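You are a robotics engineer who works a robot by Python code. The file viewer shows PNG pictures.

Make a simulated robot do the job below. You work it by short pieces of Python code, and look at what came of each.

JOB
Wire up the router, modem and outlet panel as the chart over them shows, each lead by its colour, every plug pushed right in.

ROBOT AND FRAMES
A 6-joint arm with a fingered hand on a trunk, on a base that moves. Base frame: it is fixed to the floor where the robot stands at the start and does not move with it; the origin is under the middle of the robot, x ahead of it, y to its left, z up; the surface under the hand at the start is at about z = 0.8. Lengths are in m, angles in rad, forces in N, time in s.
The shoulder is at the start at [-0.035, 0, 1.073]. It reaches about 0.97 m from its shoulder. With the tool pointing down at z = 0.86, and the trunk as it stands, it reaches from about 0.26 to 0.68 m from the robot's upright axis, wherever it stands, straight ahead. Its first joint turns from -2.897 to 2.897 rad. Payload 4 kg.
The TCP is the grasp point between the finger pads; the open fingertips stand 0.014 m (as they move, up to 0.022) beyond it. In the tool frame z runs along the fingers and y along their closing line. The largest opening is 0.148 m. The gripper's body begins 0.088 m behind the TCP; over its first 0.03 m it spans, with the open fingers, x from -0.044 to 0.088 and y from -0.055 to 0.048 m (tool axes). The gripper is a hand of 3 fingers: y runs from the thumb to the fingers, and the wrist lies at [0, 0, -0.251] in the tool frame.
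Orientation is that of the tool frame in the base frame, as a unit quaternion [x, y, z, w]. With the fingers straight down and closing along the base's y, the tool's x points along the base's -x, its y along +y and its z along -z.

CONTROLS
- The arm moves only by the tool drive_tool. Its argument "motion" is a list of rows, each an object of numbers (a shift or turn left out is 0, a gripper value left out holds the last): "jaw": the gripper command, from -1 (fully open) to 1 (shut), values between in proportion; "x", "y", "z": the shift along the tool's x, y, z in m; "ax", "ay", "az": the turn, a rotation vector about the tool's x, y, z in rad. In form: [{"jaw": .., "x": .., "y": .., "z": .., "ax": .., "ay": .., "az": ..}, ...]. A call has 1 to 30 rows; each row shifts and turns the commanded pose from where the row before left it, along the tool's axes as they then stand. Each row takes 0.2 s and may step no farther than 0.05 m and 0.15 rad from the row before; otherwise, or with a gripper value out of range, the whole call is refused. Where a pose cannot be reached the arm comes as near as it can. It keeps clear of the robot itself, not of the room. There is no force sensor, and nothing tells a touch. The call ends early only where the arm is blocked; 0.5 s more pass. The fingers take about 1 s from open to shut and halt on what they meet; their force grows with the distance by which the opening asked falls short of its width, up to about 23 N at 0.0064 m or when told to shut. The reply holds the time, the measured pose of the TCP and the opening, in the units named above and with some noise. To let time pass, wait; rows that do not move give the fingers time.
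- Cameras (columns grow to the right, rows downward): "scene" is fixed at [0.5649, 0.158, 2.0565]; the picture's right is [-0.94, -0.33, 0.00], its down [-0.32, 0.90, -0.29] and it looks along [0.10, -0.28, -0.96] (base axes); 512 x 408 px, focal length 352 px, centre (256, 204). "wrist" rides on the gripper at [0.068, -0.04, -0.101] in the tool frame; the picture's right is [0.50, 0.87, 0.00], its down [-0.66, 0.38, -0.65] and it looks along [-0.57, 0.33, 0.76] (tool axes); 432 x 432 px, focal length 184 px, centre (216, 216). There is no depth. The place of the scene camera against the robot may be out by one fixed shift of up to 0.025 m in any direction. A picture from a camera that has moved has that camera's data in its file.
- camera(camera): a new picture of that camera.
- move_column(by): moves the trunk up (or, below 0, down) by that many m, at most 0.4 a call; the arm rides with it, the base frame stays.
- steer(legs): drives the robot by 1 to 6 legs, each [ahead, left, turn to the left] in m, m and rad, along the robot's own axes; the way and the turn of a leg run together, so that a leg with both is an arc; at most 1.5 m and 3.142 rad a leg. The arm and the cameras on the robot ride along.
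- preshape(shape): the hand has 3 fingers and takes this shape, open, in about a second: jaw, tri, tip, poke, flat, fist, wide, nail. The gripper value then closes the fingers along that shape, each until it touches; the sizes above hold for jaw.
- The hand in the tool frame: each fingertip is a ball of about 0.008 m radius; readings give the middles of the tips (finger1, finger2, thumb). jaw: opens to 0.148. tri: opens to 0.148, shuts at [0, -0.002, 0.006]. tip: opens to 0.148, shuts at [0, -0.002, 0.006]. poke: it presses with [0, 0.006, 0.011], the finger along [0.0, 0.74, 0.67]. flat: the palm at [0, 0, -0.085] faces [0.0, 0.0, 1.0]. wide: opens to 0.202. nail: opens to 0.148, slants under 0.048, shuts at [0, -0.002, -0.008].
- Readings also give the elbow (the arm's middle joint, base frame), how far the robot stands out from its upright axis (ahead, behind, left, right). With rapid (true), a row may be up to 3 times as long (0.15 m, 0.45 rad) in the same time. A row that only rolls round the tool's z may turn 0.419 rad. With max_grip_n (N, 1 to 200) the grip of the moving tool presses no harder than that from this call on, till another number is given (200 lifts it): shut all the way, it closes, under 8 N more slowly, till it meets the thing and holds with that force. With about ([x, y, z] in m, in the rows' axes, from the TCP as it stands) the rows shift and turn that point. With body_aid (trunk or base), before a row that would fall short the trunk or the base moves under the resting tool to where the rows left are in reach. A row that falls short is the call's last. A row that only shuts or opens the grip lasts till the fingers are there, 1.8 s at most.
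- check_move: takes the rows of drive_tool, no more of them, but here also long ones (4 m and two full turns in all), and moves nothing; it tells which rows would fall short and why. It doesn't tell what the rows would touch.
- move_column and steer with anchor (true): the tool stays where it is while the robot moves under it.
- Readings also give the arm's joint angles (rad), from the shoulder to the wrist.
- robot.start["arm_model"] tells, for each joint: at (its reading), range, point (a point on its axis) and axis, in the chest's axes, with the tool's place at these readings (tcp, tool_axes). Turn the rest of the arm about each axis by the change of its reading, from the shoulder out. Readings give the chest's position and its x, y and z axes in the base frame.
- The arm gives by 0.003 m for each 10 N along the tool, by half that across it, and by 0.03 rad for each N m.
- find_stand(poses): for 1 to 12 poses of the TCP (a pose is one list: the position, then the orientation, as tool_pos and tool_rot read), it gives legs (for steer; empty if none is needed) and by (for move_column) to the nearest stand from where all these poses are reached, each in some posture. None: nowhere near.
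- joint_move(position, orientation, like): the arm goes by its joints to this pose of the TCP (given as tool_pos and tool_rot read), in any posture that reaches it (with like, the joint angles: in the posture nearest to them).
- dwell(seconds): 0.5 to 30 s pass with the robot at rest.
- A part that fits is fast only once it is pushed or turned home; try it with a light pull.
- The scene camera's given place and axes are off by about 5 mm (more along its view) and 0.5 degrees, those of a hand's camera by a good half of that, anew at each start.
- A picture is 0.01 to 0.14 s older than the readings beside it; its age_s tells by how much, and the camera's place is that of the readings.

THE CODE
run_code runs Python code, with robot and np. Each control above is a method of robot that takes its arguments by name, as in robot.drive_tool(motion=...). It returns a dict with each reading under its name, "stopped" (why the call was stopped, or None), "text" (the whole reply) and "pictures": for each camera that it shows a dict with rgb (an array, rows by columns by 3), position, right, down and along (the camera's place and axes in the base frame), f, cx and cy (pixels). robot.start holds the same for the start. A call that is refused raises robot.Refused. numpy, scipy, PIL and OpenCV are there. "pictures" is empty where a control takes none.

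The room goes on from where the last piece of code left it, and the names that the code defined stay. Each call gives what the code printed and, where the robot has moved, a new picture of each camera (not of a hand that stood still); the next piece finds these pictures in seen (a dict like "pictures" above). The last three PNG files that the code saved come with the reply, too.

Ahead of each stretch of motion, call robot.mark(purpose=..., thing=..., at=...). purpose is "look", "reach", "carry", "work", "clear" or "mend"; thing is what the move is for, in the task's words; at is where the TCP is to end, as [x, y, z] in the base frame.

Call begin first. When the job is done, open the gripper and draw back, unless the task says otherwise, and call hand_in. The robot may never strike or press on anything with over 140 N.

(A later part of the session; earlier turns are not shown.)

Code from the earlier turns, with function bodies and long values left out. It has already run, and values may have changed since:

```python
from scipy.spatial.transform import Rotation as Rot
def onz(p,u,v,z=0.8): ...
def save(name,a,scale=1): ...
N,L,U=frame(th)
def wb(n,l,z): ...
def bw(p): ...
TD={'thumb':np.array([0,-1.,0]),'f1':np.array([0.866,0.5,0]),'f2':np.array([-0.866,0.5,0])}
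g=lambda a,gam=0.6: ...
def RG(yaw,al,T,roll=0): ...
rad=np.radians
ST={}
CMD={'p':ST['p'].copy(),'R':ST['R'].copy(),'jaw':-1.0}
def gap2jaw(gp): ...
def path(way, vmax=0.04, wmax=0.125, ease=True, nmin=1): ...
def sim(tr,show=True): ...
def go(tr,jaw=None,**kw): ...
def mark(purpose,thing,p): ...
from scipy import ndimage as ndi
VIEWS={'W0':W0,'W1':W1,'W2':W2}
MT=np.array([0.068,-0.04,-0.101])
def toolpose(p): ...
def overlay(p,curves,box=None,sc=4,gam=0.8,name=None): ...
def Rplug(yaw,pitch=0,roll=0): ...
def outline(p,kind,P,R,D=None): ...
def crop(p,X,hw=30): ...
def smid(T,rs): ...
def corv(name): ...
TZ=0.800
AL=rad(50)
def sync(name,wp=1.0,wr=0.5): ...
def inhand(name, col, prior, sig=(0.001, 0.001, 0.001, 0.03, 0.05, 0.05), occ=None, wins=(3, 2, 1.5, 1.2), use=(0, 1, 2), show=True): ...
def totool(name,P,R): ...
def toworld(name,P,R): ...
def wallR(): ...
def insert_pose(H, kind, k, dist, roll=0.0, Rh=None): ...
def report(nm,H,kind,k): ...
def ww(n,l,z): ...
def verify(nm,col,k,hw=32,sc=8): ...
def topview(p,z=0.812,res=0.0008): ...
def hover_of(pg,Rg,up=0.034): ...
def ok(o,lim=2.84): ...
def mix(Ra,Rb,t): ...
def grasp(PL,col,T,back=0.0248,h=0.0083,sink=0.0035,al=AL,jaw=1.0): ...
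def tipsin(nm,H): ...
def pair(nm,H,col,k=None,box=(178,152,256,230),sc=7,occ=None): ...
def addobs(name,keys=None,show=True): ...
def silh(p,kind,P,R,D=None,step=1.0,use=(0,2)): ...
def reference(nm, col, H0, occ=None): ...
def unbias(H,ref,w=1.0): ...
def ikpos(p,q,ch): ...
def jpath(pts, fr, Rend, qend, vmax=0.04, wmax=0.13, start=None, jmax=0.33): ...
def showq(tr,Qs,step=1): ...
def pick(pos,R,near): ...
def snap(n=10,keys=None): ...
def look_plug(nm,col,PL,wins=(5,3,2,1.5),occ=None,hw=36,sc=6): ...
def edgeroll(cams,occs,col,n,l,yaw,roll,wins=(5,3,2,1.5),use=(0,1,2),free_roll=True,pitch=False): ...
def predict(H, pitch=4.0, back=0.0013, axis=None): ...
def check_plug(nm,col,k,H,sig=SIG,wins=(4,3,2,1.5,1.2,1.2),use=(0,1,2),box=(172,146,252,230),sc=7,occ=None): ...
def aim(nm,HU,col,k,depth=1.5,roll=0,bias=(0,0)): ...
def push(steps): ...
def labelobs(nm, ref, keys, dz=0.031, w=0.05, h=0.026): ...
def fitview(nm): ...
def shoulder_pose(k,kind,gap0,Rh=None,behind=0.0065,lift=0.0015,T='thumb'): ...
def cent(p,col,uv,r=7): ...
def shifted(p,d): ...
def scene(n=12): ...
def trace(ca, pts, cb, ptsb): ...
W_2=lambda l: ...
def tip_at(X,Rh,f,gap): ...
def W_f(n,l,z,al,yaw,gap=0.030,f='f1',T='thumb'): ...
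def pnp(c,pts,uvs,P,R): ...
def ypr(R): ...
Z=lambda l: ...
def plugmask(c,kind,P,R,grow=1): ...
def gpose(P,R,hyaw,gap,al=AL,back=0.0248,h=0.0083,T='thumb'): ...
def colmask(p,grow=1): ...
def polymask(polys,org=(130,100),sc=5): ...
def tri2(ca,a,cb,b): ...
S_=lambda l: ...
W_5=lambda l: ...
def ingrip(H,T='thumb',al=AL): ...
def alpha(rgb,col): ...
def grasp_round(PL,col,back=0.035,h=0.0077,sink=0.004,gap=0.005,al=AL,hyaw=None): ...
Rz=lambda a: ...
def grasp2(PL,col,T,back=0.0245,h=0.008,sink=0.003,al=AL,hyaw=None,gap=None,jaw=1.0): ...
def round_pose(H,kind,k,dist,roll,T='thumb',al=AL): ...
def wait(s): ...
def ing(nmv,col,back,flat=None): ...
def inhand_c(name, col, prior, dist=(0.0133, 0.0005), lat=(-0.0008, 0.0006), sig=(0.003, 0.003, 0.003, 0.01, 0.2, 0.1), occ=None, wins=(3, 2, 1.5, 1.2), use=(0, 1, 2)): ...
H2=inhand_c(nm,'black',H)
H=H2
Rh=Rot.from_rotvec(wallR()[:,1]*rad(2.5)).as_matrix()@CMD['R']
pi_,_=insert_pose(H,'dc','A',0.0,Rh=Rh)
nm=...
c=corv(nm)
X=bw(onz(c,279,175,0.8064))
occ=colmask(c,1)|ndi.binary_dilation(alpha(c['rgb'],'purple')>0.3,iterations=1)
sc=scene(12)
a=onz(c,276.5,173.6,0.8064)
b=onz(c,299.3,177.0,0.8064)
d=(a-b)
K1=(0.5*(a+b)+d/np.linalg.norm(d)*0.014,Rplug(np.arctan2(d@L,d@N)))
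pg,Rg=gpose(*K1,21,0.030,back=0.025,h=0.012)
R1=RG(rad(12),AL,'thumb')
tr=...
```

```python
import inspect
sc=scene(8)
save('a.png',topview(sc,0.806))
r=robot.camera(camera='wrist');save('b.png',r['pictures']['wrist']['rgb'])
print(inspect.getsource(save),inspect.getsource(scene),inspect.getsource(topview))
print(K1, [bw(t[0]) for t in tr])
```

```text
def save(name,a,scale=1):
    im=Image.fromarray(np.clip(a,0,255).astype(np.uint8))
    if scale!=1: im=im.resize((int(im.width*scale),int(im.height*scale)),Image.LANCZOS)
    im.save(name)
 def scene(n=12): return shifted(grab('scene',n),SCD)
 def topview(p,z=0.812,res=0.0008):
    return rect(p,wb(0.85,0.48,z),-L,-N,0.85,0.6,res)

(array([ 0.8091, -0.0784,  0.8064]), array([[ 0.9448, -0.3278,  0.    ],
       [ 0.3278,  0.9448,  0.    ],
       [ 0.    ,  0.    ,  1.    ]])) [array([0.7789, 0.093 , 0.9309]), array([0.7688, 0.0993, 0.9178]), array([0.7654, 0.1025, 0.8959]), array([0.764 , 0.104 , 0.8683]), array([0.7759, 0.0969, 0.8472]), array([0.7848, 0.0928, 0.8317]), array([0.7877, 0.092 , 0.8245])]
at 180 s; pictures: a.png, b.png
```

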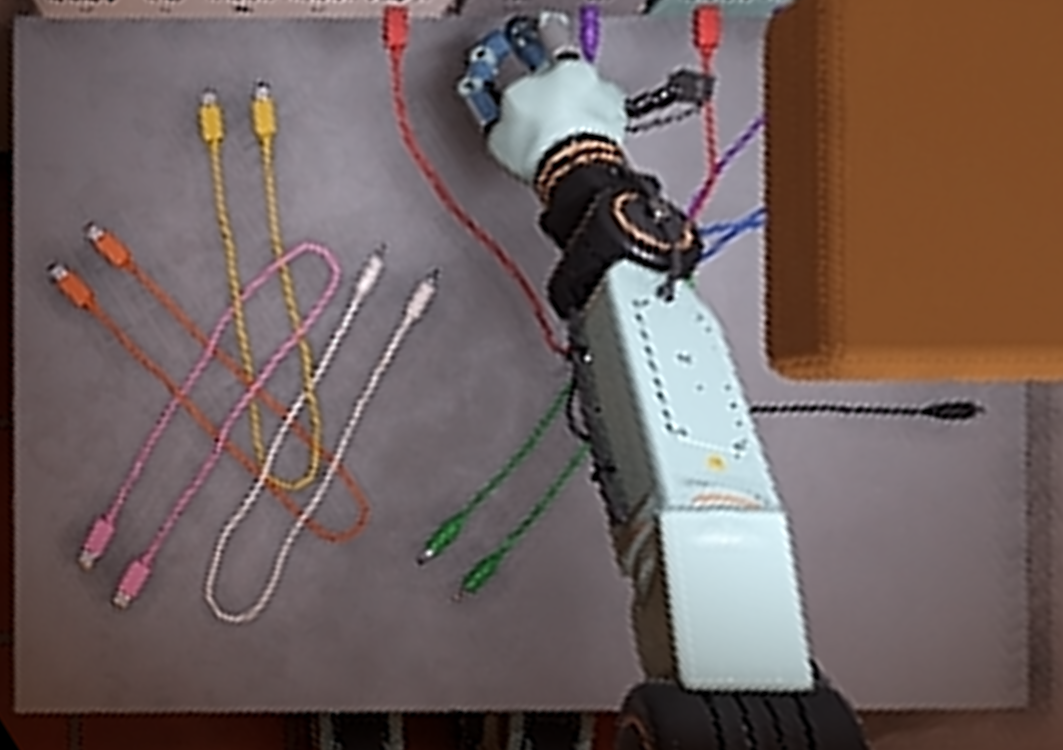

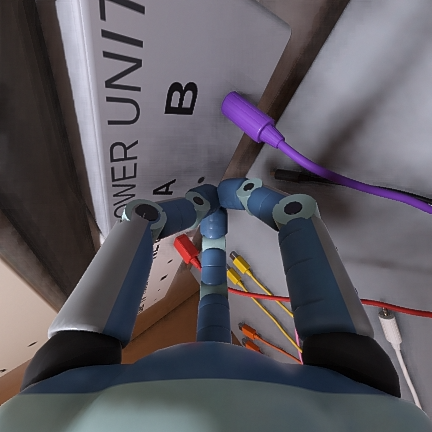

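```python
for k,v in VIEWS.items():
    if isinstance(v,dict) and 'tips' in v:
        t=np.array(v['tips'])*1000
        r=np.hypot(t[:,0],t[:,1])
        p=bw(v['meas'][0]) if 'meas' in v else None
        print(k,'r',r.round(1),'z',t[:,2].round(1),'tcp',None if p is None else p.round(3))
print([k for k in VIEWS['W99'].keys()])
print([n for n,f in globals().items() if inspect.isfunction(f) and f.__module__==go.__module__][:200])
```

```text
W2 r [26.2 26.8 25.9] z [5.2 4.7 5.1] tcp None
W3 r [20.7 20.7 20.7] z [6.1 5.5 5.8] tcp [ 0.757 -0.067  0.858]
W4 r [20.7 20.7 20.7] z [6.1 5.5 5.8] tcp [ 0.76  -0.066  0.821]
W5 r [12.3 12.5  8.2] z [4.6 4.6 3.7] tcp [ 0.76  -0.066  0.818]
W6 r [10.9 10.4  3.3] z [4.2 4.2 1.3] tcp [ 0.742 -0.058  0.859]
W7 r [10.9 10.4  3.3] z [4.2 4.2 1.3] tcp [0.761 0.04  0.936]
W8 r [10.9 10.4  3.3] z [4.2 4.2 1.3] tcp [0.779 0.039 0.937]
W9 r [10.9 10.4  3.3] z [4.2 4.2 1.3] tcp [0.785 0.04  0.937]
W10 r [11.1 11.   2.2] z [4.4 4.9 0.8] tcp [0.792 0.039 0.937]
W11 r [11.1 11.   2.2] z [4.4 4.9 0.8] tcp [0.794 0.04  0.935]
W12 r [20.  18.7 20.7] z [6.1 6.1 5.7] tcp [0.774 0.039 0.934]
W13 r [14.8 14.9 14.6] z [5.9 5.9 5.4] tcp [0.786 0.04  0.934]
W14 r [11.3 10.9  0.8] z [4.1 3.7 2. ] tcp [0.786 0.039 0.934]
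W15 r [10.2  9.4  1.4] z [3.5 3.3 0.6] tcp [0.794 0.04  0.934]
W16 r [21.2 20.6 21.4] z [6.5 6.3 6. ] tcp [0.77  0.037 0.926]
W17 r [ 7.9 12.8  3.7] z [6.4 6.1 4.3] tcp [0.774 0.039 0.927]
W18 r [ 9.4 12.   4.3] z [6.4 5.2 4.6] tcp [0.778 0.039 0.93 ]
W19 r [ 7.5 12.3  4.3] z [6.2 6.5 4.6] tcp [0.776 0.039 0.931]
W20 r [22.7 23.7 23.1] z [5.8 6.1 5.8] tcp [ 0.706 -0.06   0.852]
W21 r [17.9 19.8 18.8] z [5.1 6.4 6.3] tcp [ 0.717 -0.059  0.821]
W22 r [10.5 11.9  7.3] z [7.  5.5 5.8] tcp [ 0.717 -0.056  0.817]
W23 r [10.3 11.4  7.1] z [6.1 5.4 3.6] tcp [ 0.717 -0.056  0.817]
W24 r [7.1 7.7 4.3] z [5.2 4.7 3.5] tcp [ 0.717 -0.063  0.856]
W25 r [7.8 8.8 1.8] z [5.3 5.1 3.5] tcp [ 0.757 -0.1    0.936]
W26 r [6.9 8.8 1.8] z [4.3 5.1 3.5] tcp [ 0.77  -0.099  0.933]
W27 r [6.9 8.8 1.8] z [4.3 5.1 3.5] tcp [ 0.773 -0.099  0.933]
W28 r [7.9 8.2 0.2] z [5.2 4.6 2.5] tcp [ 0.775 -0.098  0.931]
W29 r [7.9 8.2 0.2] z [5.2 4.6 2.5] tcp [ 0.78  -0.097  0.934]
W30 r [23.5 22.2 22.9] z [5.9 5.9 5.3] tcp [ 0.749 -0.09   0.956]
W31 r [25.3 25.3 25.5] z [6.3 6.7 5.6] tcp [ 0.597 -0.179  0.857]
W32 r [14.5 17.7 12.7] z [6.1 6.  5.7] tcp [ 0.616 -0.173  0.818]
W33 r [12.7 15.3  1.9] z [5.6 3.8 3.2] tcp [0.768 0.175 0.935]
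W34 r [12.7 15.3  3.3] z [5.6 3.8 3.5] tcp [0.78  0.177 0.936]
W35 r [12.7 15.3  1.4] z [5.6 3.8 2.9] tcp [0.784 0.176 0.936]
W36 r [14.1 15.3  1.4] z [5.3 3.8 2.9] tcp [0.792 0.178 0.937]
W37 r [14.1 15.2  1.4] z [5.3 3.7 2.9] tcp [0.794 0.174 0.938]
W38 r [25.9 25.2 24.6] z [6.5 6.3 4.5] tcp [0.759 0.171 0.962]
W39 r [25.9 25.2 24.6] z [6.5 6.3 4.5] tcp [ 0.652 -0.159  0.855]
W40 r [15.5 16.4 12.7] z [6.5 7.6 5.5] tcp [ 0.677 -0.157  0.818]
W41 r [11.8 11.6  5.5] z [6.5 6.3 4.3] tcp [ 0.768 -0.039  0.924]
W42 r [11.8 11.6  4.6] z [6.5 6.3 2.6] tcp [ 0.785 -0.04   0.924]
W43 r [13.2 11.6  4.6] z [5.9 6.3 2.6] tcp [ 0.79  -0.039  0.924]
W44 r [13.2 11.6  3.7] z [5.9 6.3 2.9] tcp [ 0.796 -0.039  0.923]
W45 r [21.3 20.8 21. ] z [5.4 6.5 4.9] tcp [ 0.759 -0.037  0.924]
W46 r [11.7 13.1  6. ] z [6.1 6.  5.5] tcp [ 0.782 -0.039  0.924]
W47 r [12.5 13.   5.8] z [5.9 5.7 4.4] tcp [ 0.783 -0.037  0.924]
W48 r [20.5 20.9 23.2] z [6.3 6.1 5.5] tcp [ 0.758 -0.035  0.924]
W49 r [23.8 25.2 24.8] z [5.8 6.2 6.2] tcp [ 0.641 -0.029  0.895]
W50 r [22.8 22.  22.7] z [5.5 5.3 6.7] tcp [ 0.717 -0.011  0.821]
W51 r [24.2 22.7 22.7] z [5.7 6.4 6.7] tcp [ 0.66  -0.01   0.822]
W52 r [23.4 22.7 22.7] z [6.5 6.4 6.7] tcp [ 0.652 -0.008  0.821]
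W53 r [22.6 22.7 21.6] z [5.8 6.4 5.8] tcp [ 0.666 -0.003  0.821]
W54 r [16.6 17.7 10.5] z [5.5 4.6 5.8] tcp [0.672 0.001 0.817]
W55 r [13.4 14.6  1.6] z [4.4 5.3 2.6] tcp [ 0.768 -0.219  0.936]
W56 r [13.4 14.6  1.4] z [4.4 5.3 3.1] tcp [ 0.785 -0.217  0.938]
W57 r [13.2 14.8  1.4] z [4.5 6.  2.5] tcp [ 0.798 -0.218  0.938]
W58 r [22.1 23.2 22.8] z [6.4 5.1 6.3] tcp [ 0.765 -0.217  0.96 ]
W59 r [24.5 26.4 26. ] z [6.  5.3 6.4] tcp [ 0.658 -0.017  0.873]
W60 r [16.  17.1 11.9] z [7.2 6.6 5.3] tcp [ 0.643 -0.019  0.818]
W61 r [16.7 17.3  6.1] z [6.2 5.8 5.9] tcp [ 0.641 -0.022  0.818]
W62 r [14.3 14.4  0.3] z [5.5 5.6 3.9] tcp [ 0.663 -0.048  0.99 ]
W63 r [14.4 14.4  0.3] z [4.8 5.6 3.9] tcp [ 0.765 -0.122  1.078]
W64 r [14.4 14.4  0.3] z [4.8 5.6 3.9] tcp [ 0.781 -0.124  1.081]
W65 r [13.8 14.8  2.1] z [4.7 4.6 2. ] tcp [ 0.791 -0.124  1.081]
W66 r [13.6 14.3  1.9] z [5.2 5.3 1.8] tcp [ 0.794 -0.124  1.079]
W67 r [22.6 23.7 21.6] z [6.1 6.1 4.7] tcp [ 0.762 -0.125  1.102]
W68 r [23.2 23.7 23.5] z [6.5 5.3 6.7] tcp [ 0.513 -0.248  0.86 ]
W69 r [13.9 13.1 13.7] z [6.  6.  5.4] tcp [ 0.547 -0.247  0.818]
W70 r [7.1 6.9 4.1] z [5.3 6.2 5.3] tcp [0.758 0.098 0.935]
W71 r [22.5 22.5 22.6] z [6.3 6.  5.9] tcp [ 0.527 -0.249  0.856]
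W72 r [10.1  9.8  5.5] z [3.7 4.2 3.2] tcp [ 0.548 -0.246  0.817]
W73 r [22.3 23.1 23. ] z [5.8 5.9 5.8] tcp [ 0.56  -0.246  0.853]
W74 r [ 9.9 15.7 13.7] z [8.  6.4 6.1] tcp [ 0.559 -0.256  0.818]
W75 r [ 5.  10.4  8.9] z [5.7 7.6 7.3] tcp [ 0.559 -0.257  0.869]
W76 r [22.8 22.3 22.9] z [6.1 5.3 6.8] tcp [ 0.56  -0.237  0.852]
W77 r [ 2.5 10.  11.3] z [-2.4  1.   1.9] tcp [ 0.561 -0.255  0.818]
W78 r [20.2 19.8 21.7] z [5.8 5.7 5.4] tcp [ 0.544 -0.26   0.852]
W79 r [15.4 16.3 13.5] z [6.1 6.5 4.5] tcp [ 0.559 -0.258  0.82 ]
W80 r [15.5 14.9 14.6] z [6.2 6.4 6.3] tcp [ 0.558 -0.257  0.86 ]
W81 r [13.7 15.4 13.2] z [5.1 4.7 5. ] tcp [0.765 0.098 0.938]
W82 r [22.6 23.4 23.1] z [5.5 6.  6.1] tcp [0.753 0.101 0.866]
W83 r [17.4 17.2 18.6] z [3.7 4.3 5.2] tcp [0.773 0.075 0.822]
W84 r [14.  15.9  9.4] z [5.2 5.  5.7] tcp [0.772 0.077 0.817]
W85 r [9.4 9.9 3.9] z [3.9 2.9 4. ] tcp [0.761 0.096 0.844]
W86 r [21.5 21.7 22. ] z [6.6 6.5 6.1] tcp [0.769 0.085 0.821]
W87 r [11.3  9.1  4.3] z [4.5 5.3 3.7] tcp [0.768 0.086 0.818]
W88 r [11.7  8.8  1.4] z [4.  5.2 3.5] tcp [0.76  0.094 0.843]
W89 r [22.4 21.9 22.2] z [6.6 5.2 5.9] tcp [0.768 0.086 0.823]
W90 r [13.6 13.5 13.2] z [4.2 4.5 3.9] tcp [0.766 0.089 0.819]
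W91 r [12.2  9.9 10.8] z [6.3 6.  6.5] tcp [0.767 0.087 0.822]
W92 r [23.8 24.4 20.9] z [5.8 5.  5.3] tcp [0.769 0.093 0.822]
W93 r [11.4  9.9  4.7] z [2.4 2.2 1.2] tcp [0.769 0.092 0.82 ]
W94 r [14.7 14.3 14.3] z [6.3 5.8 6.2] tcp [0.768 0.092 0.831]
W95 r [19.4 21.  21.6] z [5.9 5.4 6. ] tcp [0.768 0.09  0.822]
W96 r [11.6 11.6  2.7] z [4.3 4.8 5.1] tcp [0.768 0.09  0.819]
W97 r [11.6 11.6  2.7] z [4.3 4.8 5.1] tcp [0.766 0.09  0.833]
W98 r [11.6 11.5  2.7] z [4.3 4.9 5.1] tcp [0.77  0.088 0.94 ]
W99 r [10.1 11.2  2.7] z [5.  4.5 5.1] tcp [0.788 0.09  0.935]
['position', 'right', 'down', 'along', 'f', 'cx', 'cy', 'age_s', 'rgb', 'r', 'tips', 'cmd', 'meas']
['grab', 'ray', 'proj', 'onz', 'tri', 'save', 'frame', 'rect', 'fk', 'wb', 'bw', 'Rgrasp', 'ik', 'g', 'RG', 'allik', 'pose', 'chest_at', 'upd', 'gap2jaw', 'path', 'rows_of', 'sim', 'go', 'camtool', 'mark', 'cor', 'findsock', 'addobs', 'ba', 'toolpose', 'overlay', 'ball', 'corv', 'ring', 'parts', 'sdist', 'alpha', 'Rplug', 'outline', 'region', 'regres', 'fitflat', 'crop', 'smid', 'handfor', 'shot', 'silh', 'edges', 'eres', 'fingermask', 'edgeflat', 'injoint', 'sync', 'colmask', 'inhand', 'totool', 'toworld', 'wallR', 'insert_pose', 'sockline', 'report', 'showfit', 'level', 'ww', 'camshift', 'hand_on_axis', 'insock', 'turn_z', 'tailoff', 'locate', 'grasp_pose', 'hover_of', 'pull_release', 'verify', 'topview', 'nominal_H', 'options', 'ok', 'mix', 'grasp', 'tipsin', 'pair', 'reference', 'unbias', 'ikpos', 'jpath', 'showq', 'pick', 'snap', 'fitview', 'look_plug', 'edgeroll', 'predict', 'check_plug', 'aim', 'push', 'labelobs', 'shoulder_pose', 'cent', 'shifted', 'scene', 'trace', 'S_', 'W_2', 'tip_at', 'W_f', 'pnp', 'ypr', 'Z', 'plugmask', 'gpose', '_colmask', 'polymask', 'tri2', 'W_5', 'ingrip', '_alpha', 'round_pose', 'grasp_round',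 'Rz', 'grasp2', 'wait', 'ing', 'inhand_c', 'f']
at 180 s; pictures: none, as the robot has not moved
```

```python
c=corv('W99');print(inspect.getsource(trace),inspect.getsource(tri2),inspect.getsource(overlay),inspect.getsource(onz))
save('a.png',overlay(c,[],(110,150,330,270),5))
c2=corv('W95');save('b.png',overlay(c2,[],(110,130,330,270),5))
save('c.png',c['rgb'],2.4)
```

```text
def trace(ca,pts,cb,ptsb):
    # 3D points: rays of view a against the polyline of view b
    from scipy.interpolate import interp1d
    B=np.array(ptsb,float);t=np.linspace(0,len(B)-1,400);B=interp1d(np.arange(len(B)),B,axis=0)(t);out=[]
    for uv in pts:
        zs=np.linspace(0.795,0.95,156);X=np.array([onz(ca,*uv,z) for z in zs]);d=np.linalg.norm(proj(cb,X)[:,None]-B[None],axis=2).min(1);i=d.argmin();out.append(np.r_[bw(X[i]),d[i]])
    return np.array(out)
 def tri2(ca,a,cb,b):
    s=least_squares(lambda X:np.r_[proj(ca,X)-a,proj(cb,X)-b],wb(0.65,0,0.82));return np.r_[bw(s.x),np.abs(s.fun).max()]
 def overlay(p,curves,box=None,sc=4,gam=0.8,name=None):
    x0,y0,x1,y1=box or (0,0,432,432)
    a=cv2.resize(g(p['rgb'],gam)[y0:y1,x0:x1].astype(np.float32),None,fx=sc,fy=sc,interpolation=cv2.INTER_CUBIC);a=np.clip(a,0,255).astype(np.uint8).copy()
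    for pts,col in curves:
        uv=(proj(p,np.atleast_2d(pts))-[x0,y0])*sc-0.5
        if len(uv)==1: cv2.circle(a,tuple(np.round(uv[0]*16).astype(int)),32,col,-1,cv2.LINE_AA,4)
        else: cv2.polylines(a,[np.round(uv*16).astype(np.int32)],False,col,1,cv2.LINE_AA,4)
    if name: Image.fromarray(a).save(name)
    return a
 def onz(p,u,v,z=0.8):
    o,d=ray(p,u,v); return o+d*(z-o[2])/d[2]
at 180 s; pictures: a.png, b.png, c.png
```

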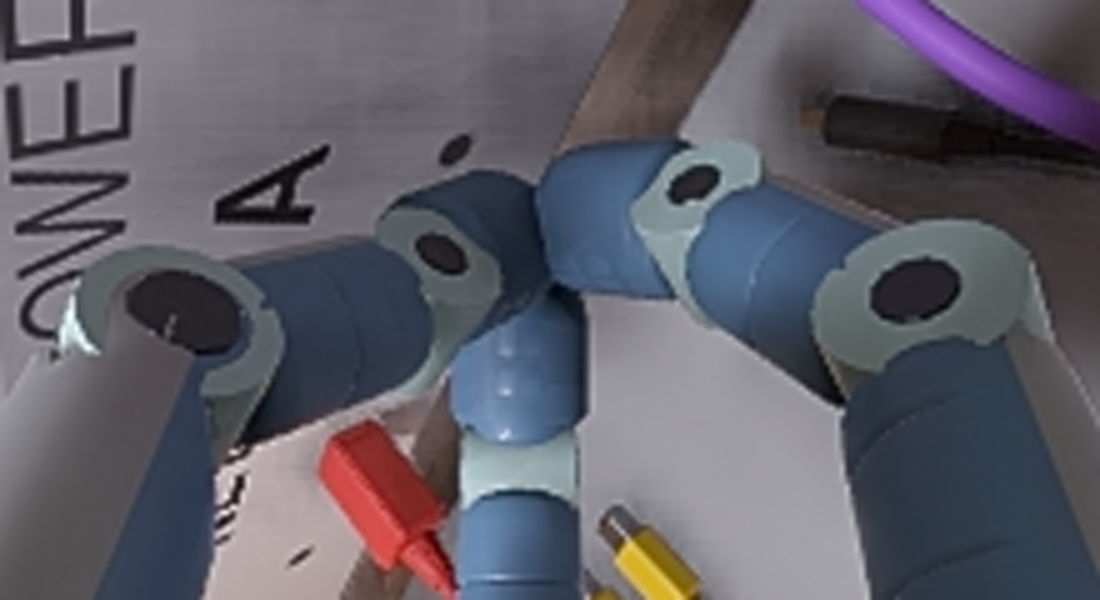

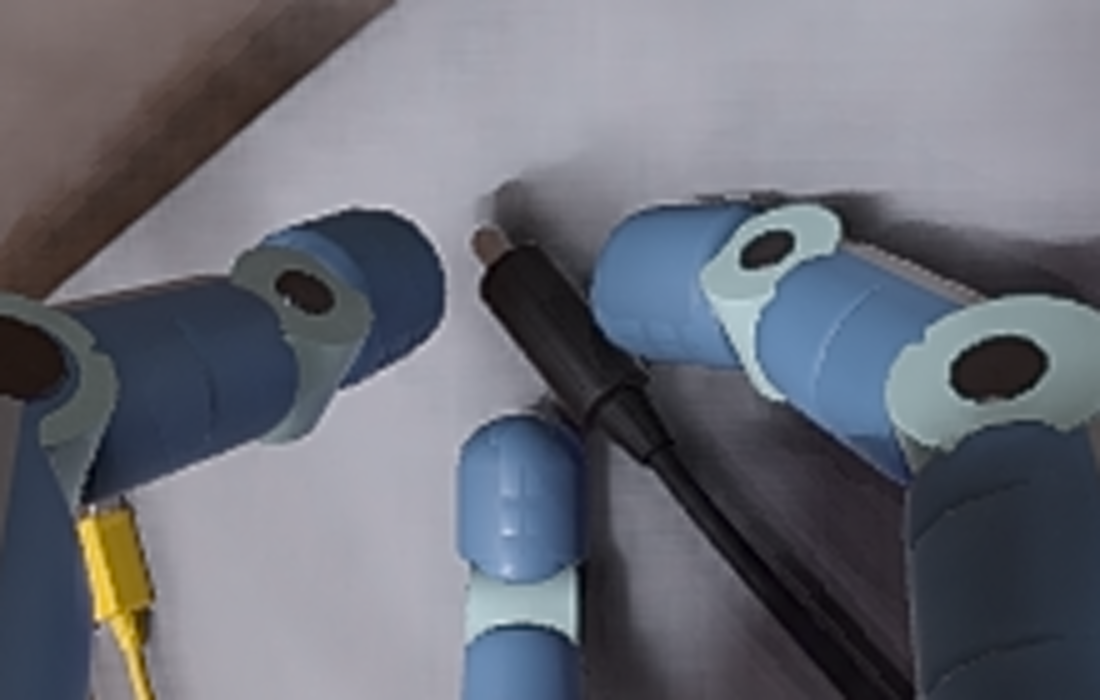

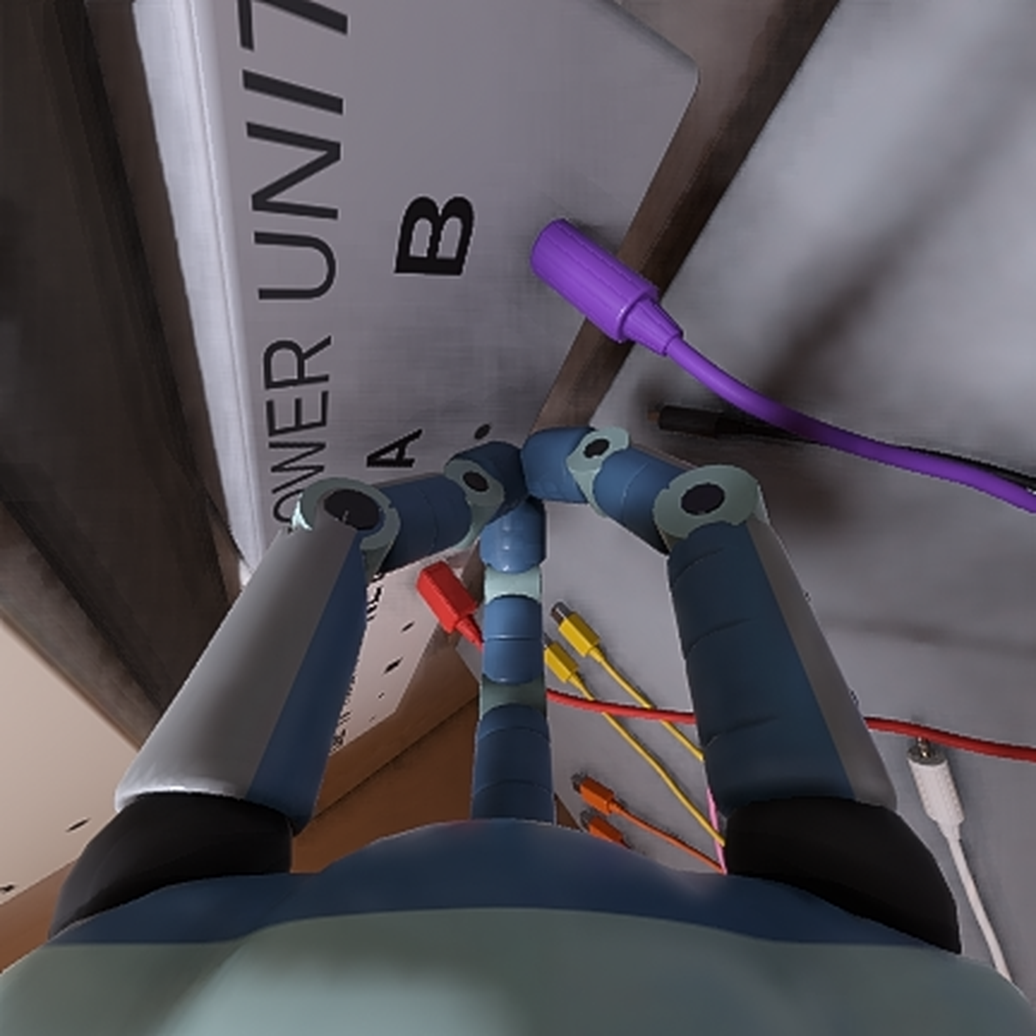

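```python
mark("mend","black lead's plug",pg)
go(tr,jaw=[None]+[gap2jaw(0.030)]*(len(tr)-1),max_grip_n=200)
nm=snap(8)
K1=look_plug(nm,'black',K1,wins=(6,4,3,2,1.5))
sync(nm)
print(bw(K1[0]),ypr(K1[1]))
ingrip(totool(nm,*K1))
save('b.png',corv(nm)['rgb'],2)
```

```text
t 181.6 at [0.7887 0.0928 0.8242] err mm [ 0.9447  0.8574 -0.2802] rot err deg [-0.27  0.14  0.03] gap 0.0296 q [ 0.066  0.784  1.632 -0.911 -0.422 -2.557]
W100 sockets []
black front [0.8049 0.1053 0.8064] yaw 32.4 table 0.8 {} rms px 0.17 [55]
sync mm [-0.4813 -0.7871 -0.2891] deg [-0.26  0.16  0.07]
[0.8049 0.1053 0.8064] [32.4  0.   0. ]
plug vs hand: yaw,pitch up,roll [11.3  0.3  0.1]  S in plug frame mm [-23.4  -2.3   7.8]  tips [[-28.9, -21.2, 5.0], [-21.1, 17.6, 5.9], [-3.4, -6.0, 32.1]]
at 182 s; pictures: scene, wrist, a.png, b.png
```

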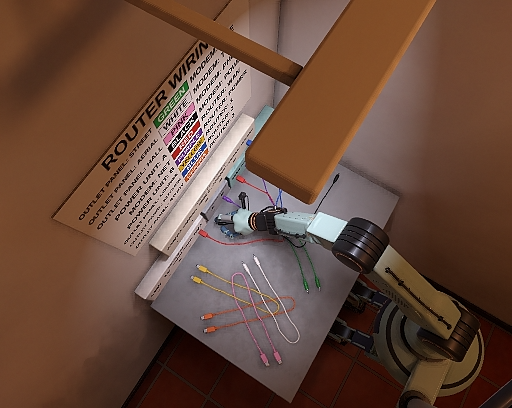

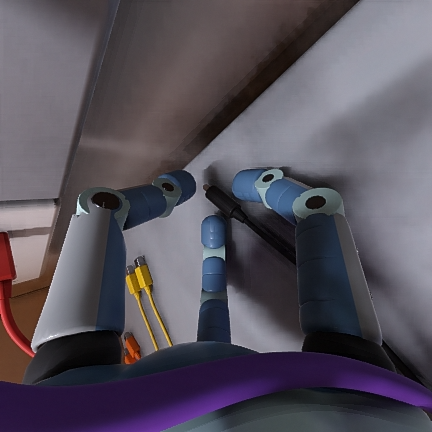

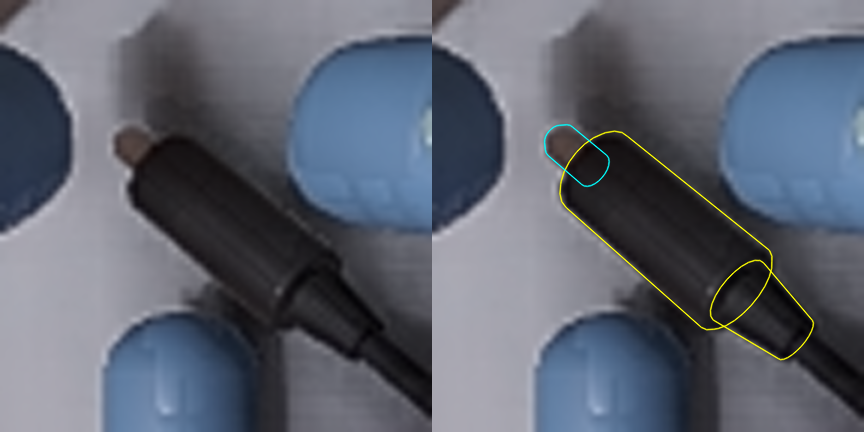

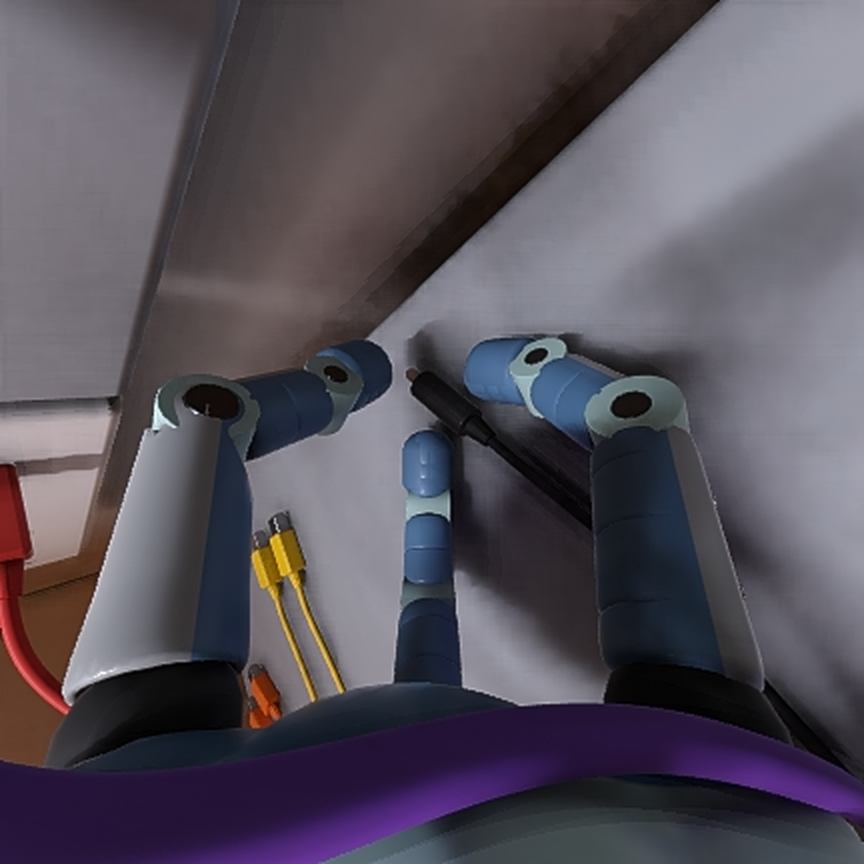

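```python
Rh=CMD['R'].copy()
def Spose(P,R,Rh,back,h,r_=0.0158,T='thumb'):
    S=P-R[:,0]*back;S[2]=TZ+h
    return S-Rh@smid(T,r_)
p1=Spose(*K1,Rh,0.0215,0.0115);p2=Spose(*K1,Rh,0.0215,0.0076)
print(bw(p1-CMD['p'])*1000)
mark("mend","black lead's plug",p2)
go([(p1,Rh),(p1,Rh),(p2,Rh)],jaw=[None,gap2jaw(0.0135),gap2jaw(0.0135)],max_grip_n=2)
print((np.array(ST['tips'])*1000).round(1))
wait(0.5)
nm=snap(8)
K1b=look_plug(nm,'black',K1,wins=(4,3,2,1.5))
ingrip(totool(nm,*K1b))
```

```text
[ 0.1209  2.8106 -2.9126]
t 183.2 at [0.7878 0.0955 0.8172] err mm [ 0.3876  1.4962 -0.1786] rot err deg [ 0.   -0.01 -0.04] gap 0.0171 q [ 0.059  0.798  1.628 -0.881 -0.424 -2.583]
[[ 13.2   6.7   5.2]
 [-13.3   6.9   3.7]
 [ -0.9 -13.9   5.2]]
gap 0.0171 [[13.2, 6.7, 5.2], [-13.3, 6.9, 3.7], [-0.9, -13.9, 5.2]] [0.7888 0.0951 0.8182]
W101 sockets []
black front [0.8065 0.1043 0.8064] yaw 30.9 table 0.8 {} rms px 0.23 [41]
plug vs hand: yaw,pitch up,roll [10.   0.1  0.1]  S in plug frame mm [-21.8   0.2   0. ]  tips [[-23.5, -12.9, 1.7], [-20.2, 13.5, 2.4], [-8.0, -1.2, 17.4]]
at 184 s; pictures: scene, wrist, a.png
```

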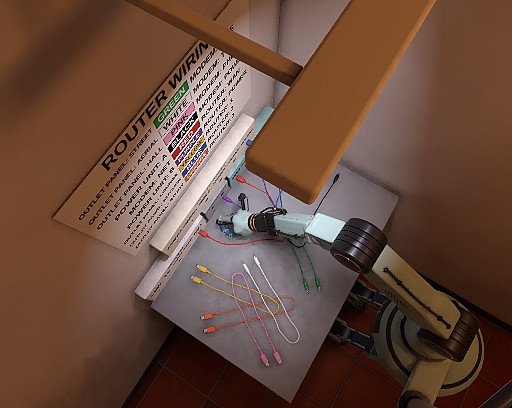

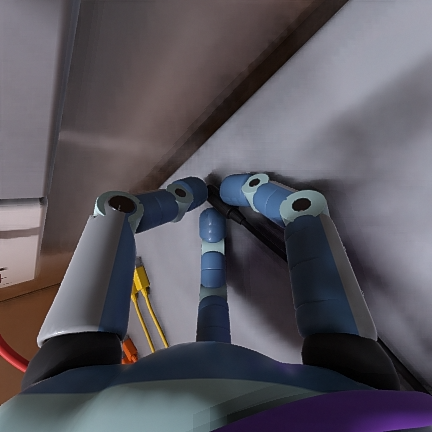

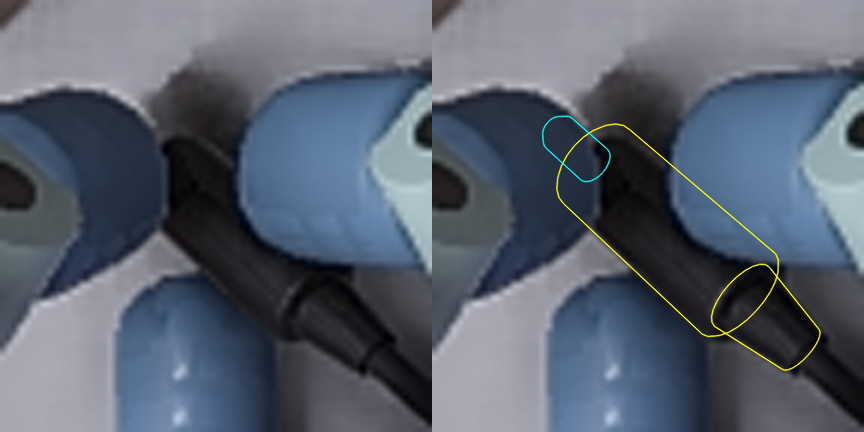

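```python
r=go([(CMD['p']+U*0.0008,Rh)]*2,jaw=[None,None],max_grip_n=7)
print(r['text'])
print((np.array(ST['tips'])*1000).round(1))
wait(0.5)
nm=snap(8)
K1b=look_plug(nm,'black',K1b,wins=(3,2,1.5))
ingrip(totool(nm,*K1b))
```

```text
t 184.6 at [0.7873 0.0959 0.8176] err mm [-0.1139  1.8943 -0.5786] rot err deg [ 0.   -0.01 -0.04] gap 0.0128 q [ 0.059  0.796  1.63  -0.88  -0.424 -2.585]
time: 184.6
tool_pos: [0.7888, -0.0823, 0.8176]
tool_rot: [0.685, -0.594, 0.277, -0.318]
finger_gap: 0.0128
shape: jaw
fingertips: [[0.0122, 0.0041, 0.0053], [-0.0136, 0.0055, 0.0057], [-0.0007, -0.0114, 0.0052]]
joint angles: [0.059, 0.796, 0.0, 1.63, -0.88, -0.424, -2.585]
elbow: [0.3951, -0.0465, 1.254]
joints allow a turn about the tool's z of: [5.585, -0.349]
trunk travel left (down, up): [-0.225, 0.092]
robot x, y, heading: [0.1123, 0.0327, -0.221]
stands out: [0.708, 0.302, 0.361, 0.26]
chest position: [0.0503, 0.0486, 1.0786]
chest axes: [[0.9614, -0.2175, -0.1685], [0.2207, 0.9754, 0.0], [0.1644, -0.0372, 0.9857]]
[[ 12.2   4.1   5.3]
 [-13.6   5.5   5.7]
 [ -0.7 -11.4   5.2]]
gap 0.0126 [[12.9, 7.0, 6.6], [-12.4, 7.9, 6.0], [-0.4, -15.2, 5.7]] [0.7886 0.0964 0.8182]
W102 sockets []
black front [0.8085 0.1059 0.8064] yaw 28.2 table 0.8 {} rms px 0.21 [45]
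plug vs hand: yaw,pitch up,roll [7.1 0.2 0.1]  S in plug frame mm [-22.8  -0.2   1.8]  tips [[-23.0, -13.1, 2.3], [-20.9, 12.1, 1.9], [-7.8, -1.6, 19.8]]
at 185 s; pictures: scene, wrist, a.png
```

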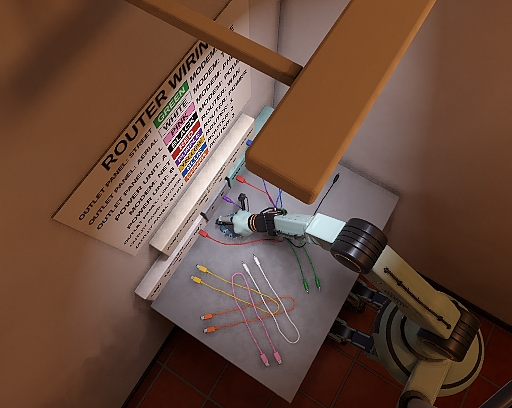

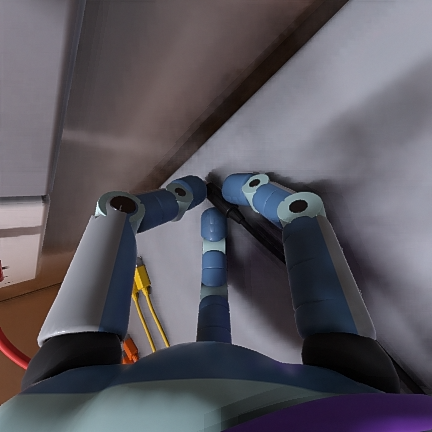

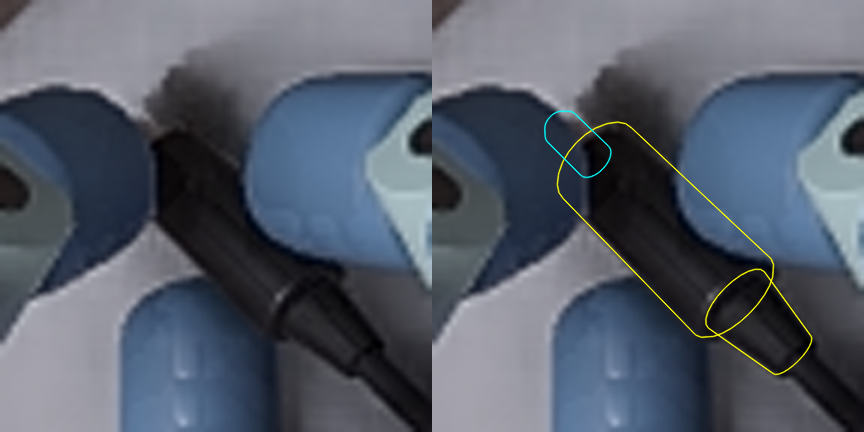

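```python
def tipsr():
    t=np.array(ST['tips'])*1000;print('gap',ST['gap'],'r',np.hypot(t[:,0],t[:,1]).round(1),'z',t[:,2].round(1))
r=go([(CMD['p'],Rh)],jaw=gap2jaw(0.0098),max_grip_n=2);tipsr()
wait(0.5);tipsr()
nm=snap(8)
K1b=look_plug(nm,'black',K1b,wins=(3,2,1.5))
ingrip(totool(nm,*K1b));tipsr()
```

```text
t 185.6 at [0.7873 0.0957 0.8176] err mm [-0.0693  1.6993 -0.5786] rot err deg [-0.14 -0.05 -0.11] gap 0.0132 q [ 0.059  0.796  1.63  -0.88  -0.426 -2.583]
gap 0.0132 r [13.6 14.8 12.9] z [6.2 6.5 5. ]
gap 0.0132 [[12.1, 6.2, 6.2], [-13.4, 6.2, 6.5], [0.0, -12.9, 5.0]] [0.7874 0.0959 0.8178]
gap 0.0132 r [13.6 14.8 12.9] z [6.2 6.5 5. ]
W103 sockets []
black front [0.8084 0.1064 0.8064] yaw 27.3 table 0.8 {} rms px 0.19 [40]
plug vs hand: yaw,pitch up,roll [6.3 0.1 0.2]  S in plug frame mm [-23.9  -0.4   0.7]  tips [[-23.6, -12.6, 2.1], [-20.6, 12.7, 1.8], [-11.0, -1.8, 17.4]]
gap 0.0132 r [13.6 14.8 12.9] z [6.2 6.5 5. ]
at 186 s; pictures: scene, wrist, a.png
```

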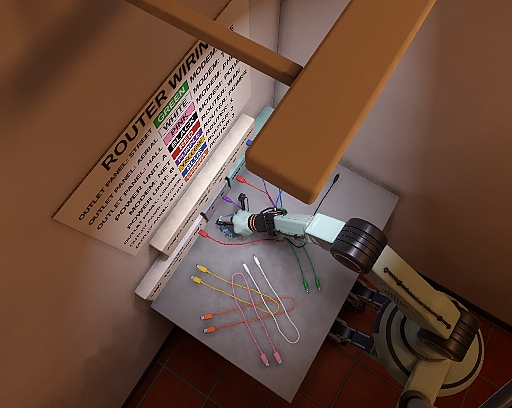

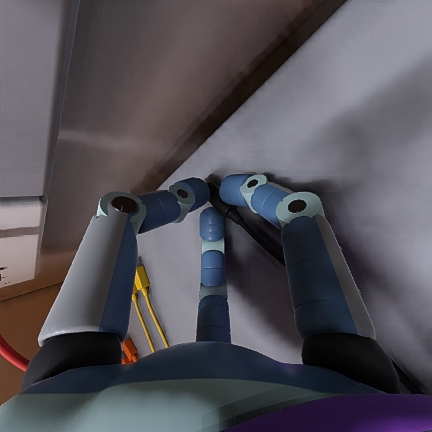

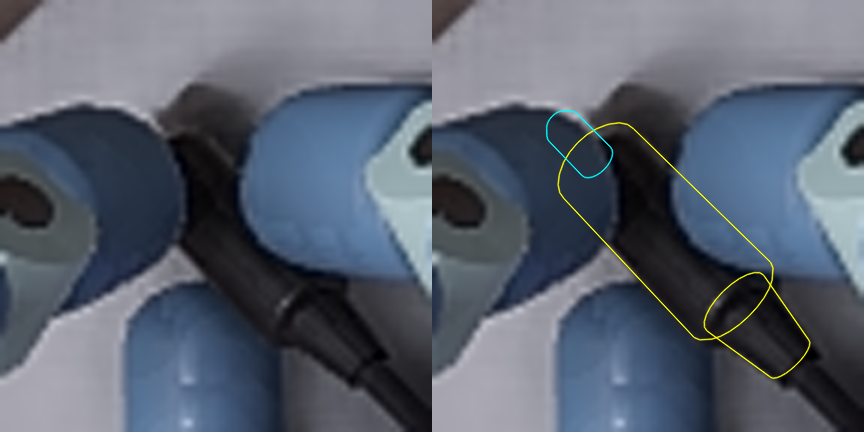

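```python
r=go([(CMD['p'],Rh)],jaw=gap2jaw(0.0098),max_grip_n=5);tipsr()
wait(0.6);tipsr()
nm=snap(8)
K1b=look_plug(nm,'black',K1b,wins=(3,2,1.5))
ingrip(totool(nm,*K1b));tipsr()
```

```text
t 187.0 at [0.7875 0.0959 0.8177] err mm [ 0.081   1.9389 -0.4786] rot err deg [-0.14 -0.05 -0.11] gap 0.0107 q [ 0.059  0.796  1.63  -0.88  -0.424 -2.585]
gap 0.0107 r [12.9 13.8 10.7] z [5.8 6.2 4.5]
gap 0.0101 [[13.3, 7.0, 5.6], [-12.0, 7.2, 6.9], [-0.6, -13.0, 6.5]] [0.7881 0.0955 0.8184]
gap 0.0101 r [15. 14. 13.] z [5.6 6.9 6.5]
W104 sockets []
black front [0.8086 0.1056 0.8064] yaw 26.0 table 0.8 {} rms px 0.25 [40]
plug vs hand: yaw,pitch up,roll [5.  0.  0.2]  S in plug frame mm [-23.6  -0.    1.3]  tips [[-24.1, -13.3, 2.4], [-21.0, 11.8, 1.4], [-9.4, -0.6, 17.1]]
gap 0.0101 r [15. 14. 13.] z [5.6 6.9 6.5]
at 188 s; pictures: scene, wrist, a.png
```

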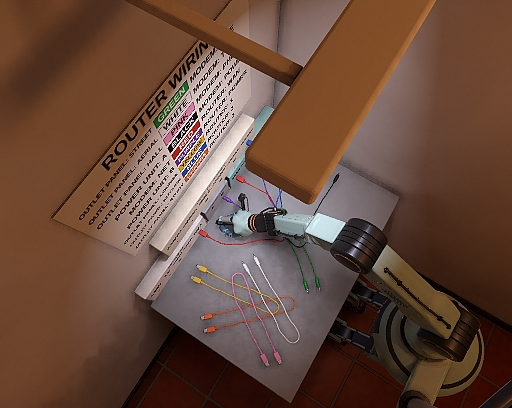

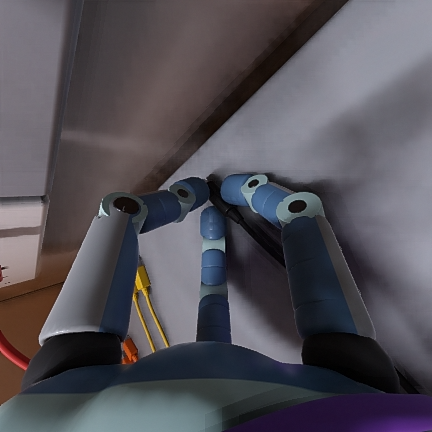

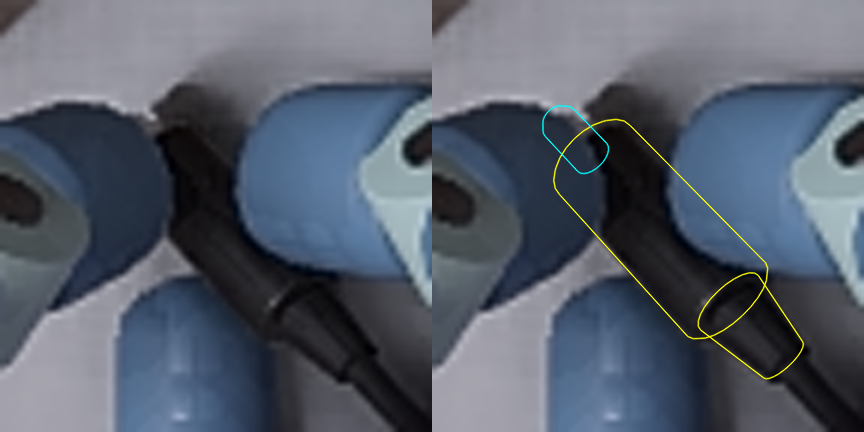

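```python
Hk=totool(nm,*K1b);sync(nm)
p0=CMD['p'].copy()
mark("carry","black lead's plug to socket A",p0+ww(-4,1,22))
go([(p0+ww(0,0,5),Rh),(p0+ww(-1,0,13),Rh),(p0+ww(-4,1,22),Rh)]);tipsr()
nm=snap(8)
c=corv(nm);occ=colmask(c,1)
Hn=inhand(nm,'black',Hk,sig=(0.002,0.001,0.002,0.01,0.15,0.08),occ=occ,wins=(4,3,2,1.5),use=(0,1,2))
ingrip(Hn)
P,R=toworld(nm,*Hn);box=crop(c,P-R[:,0]*0.016,36)
save('a.png',np.hstack([overlay(c,[],box,6),overlay(c,outline(c,'dc',P,R),box,6)]))
```

```text
sync mm [ 0.9     1.5729 -0.4829] deg [-0.1  -0.11 -0.07]
t 188.7 at [0.7844 0.0968 0.8395] err mm [ 0.1248  0.2357 -0.1957] rot err deg [ 0.   -0.01 -0.04] gap 0.0102 q [ 0.058  0.744  1.658 -0.918 -0.41  -2.539]
gap 0.0102 r [13.6 14.  13. ] z [6.6 6.9 6.5]
W105 sockets ['A']
in hand: shift mm [ 0.56  0.59 -1.85] roll,pitchdown,yaw deg [0.  3.6 2.2] n 62 rms px 0.2
plug vs hand: yaw,pitch up,roll [ 7.2 -3.6  0.3]  S in plug frame mm [-24.3  -0.5   2.9]  tips [[-24.0, -12.7, 4.0], [-21.3, 11.2, 3.1], [-11.2, -1.6, 19.6]]
at 189 s; pictures: scene, wrist, a.png
```

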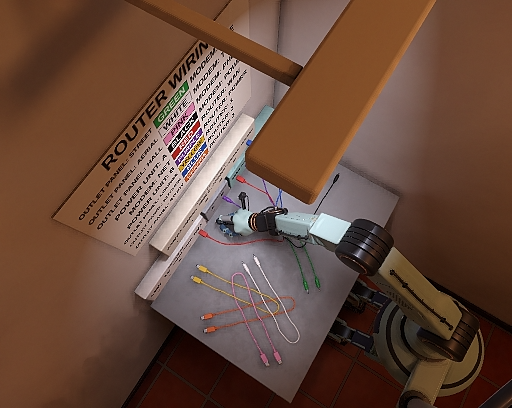

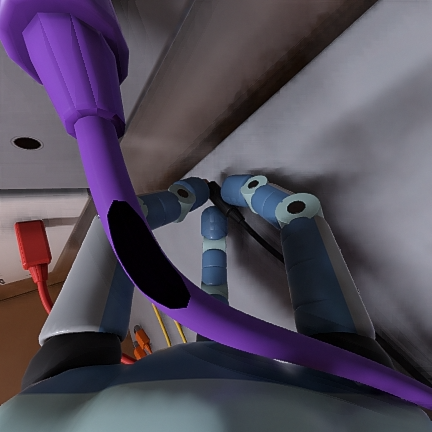

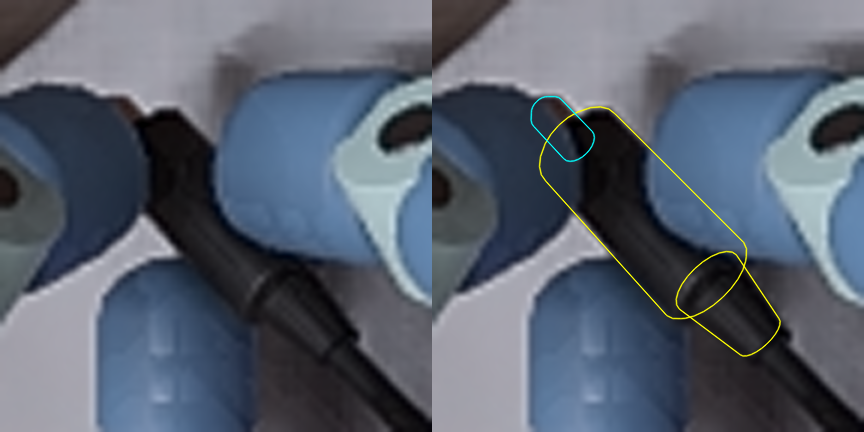

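```python
nm0=nm
wait(1.0);tipsr()
nm=snap(8)
c=corv(nm);occ=colmask(c,1)
Hn2=inhand(nm,'black',Hn,sig=(0.002,0.001,0.002,0.01,0.15,0.08),occ=occ,wins=(3,2,1.5),use=(0,1,2))
ingrip(Hn2)
P,R=toworld(nm,*Hn2)
save('a.png',np.hstack([overlay(corv(nm0),[],box,6),overlay(c,[],box,6)]))
print('cam',bw(c['position']))
```

```text
gap 0.0101 [[11.3, 6.1, 6.5], [-11.6, 5.1, 5.6], [-0.6, -13.0, 6.5]] [0.7845 0.0967 0.8392]
gap 0.0101 r [12.8 12.7 13. ] z [6.5 5.6 6.5]
W106 sockets ['A']
in hand: shift mm [0.58 0.58 0.11] roll,pitchdown,yaw deg [ 0.  -1.3 -1.4] n 59 rms px 0.19
plug vs hand: yaw,pitch up,roll [ 5.8 -2.3  0.2]  S in plug frame mm [-24.8  -1.2   2.9]  tips [[-24.1, -12.6, 4.1], [-21.9, 10.2, 5.5], [-11.3, -2.0, 19.3]]
cam [0.7611 0.0162 0.9318]
at 190 s; pictures: scene, wrist, a.png
```

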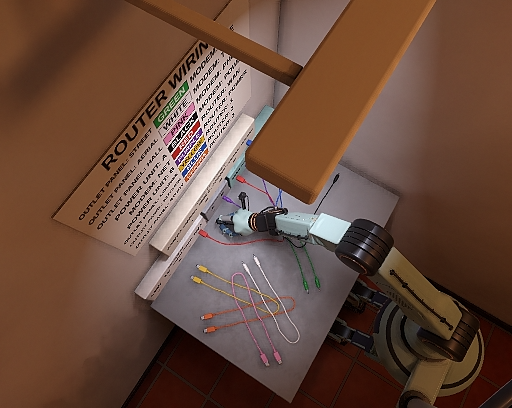

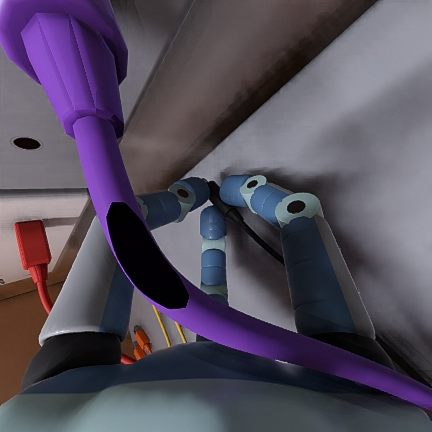

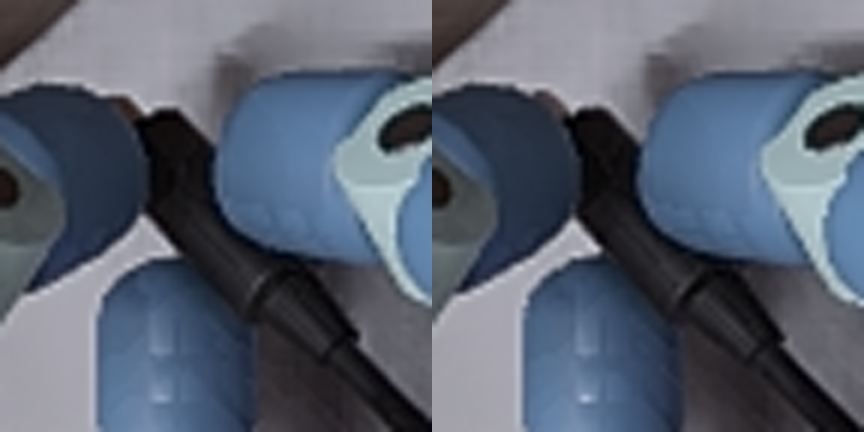

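```python
mark("mend","black lead's plug",p0)
go([(p0+ww(-2,0,9),Rh),(p0+ww(-2,0,1),Rh),(p0+ww(-2,0,0),Rh)]);tipsr()
nm=snap(8)
K1b=look_plug(nm,'black',(K1b[0]+ww(-2,0,0),K1b[1]),wins=(4,3,2,1.5))
ingrip(totool(nm,*K1b))
sc=scene(8);save('b.png',topview(sc,0.803))
```

```text
t 190.9 at [0.7865 0.0953 0.8169] err mm [ 0.198  -0.2531 -0.7957] rot err deg [-0.14 -0.05 -0.11] gap 0.0111 q [ 0.061  0.792  1.635 -0.876 -0.428 -2.588]
gap 0.0111 r [12.8 12.7 13. ] z [6.5 5.6 6.5]
W107 sockets []
black front [0.8078 0.1037 0.8064] yaw 25.1 table 0.8 {} rms px 0.21 [39]
plug vs hand: yaw,pitch up,roll [4.2 0.2 0.2]  S in plug frame mm [-23.2  -0.7   2. ]  tips [[-22.1, -12.1, 3.2], [-20.5, 10.7, 4.5], [-9.0, -1.1, 17.8]]
at 191 s; pictures: scene, wrist, a.png, b.png
```

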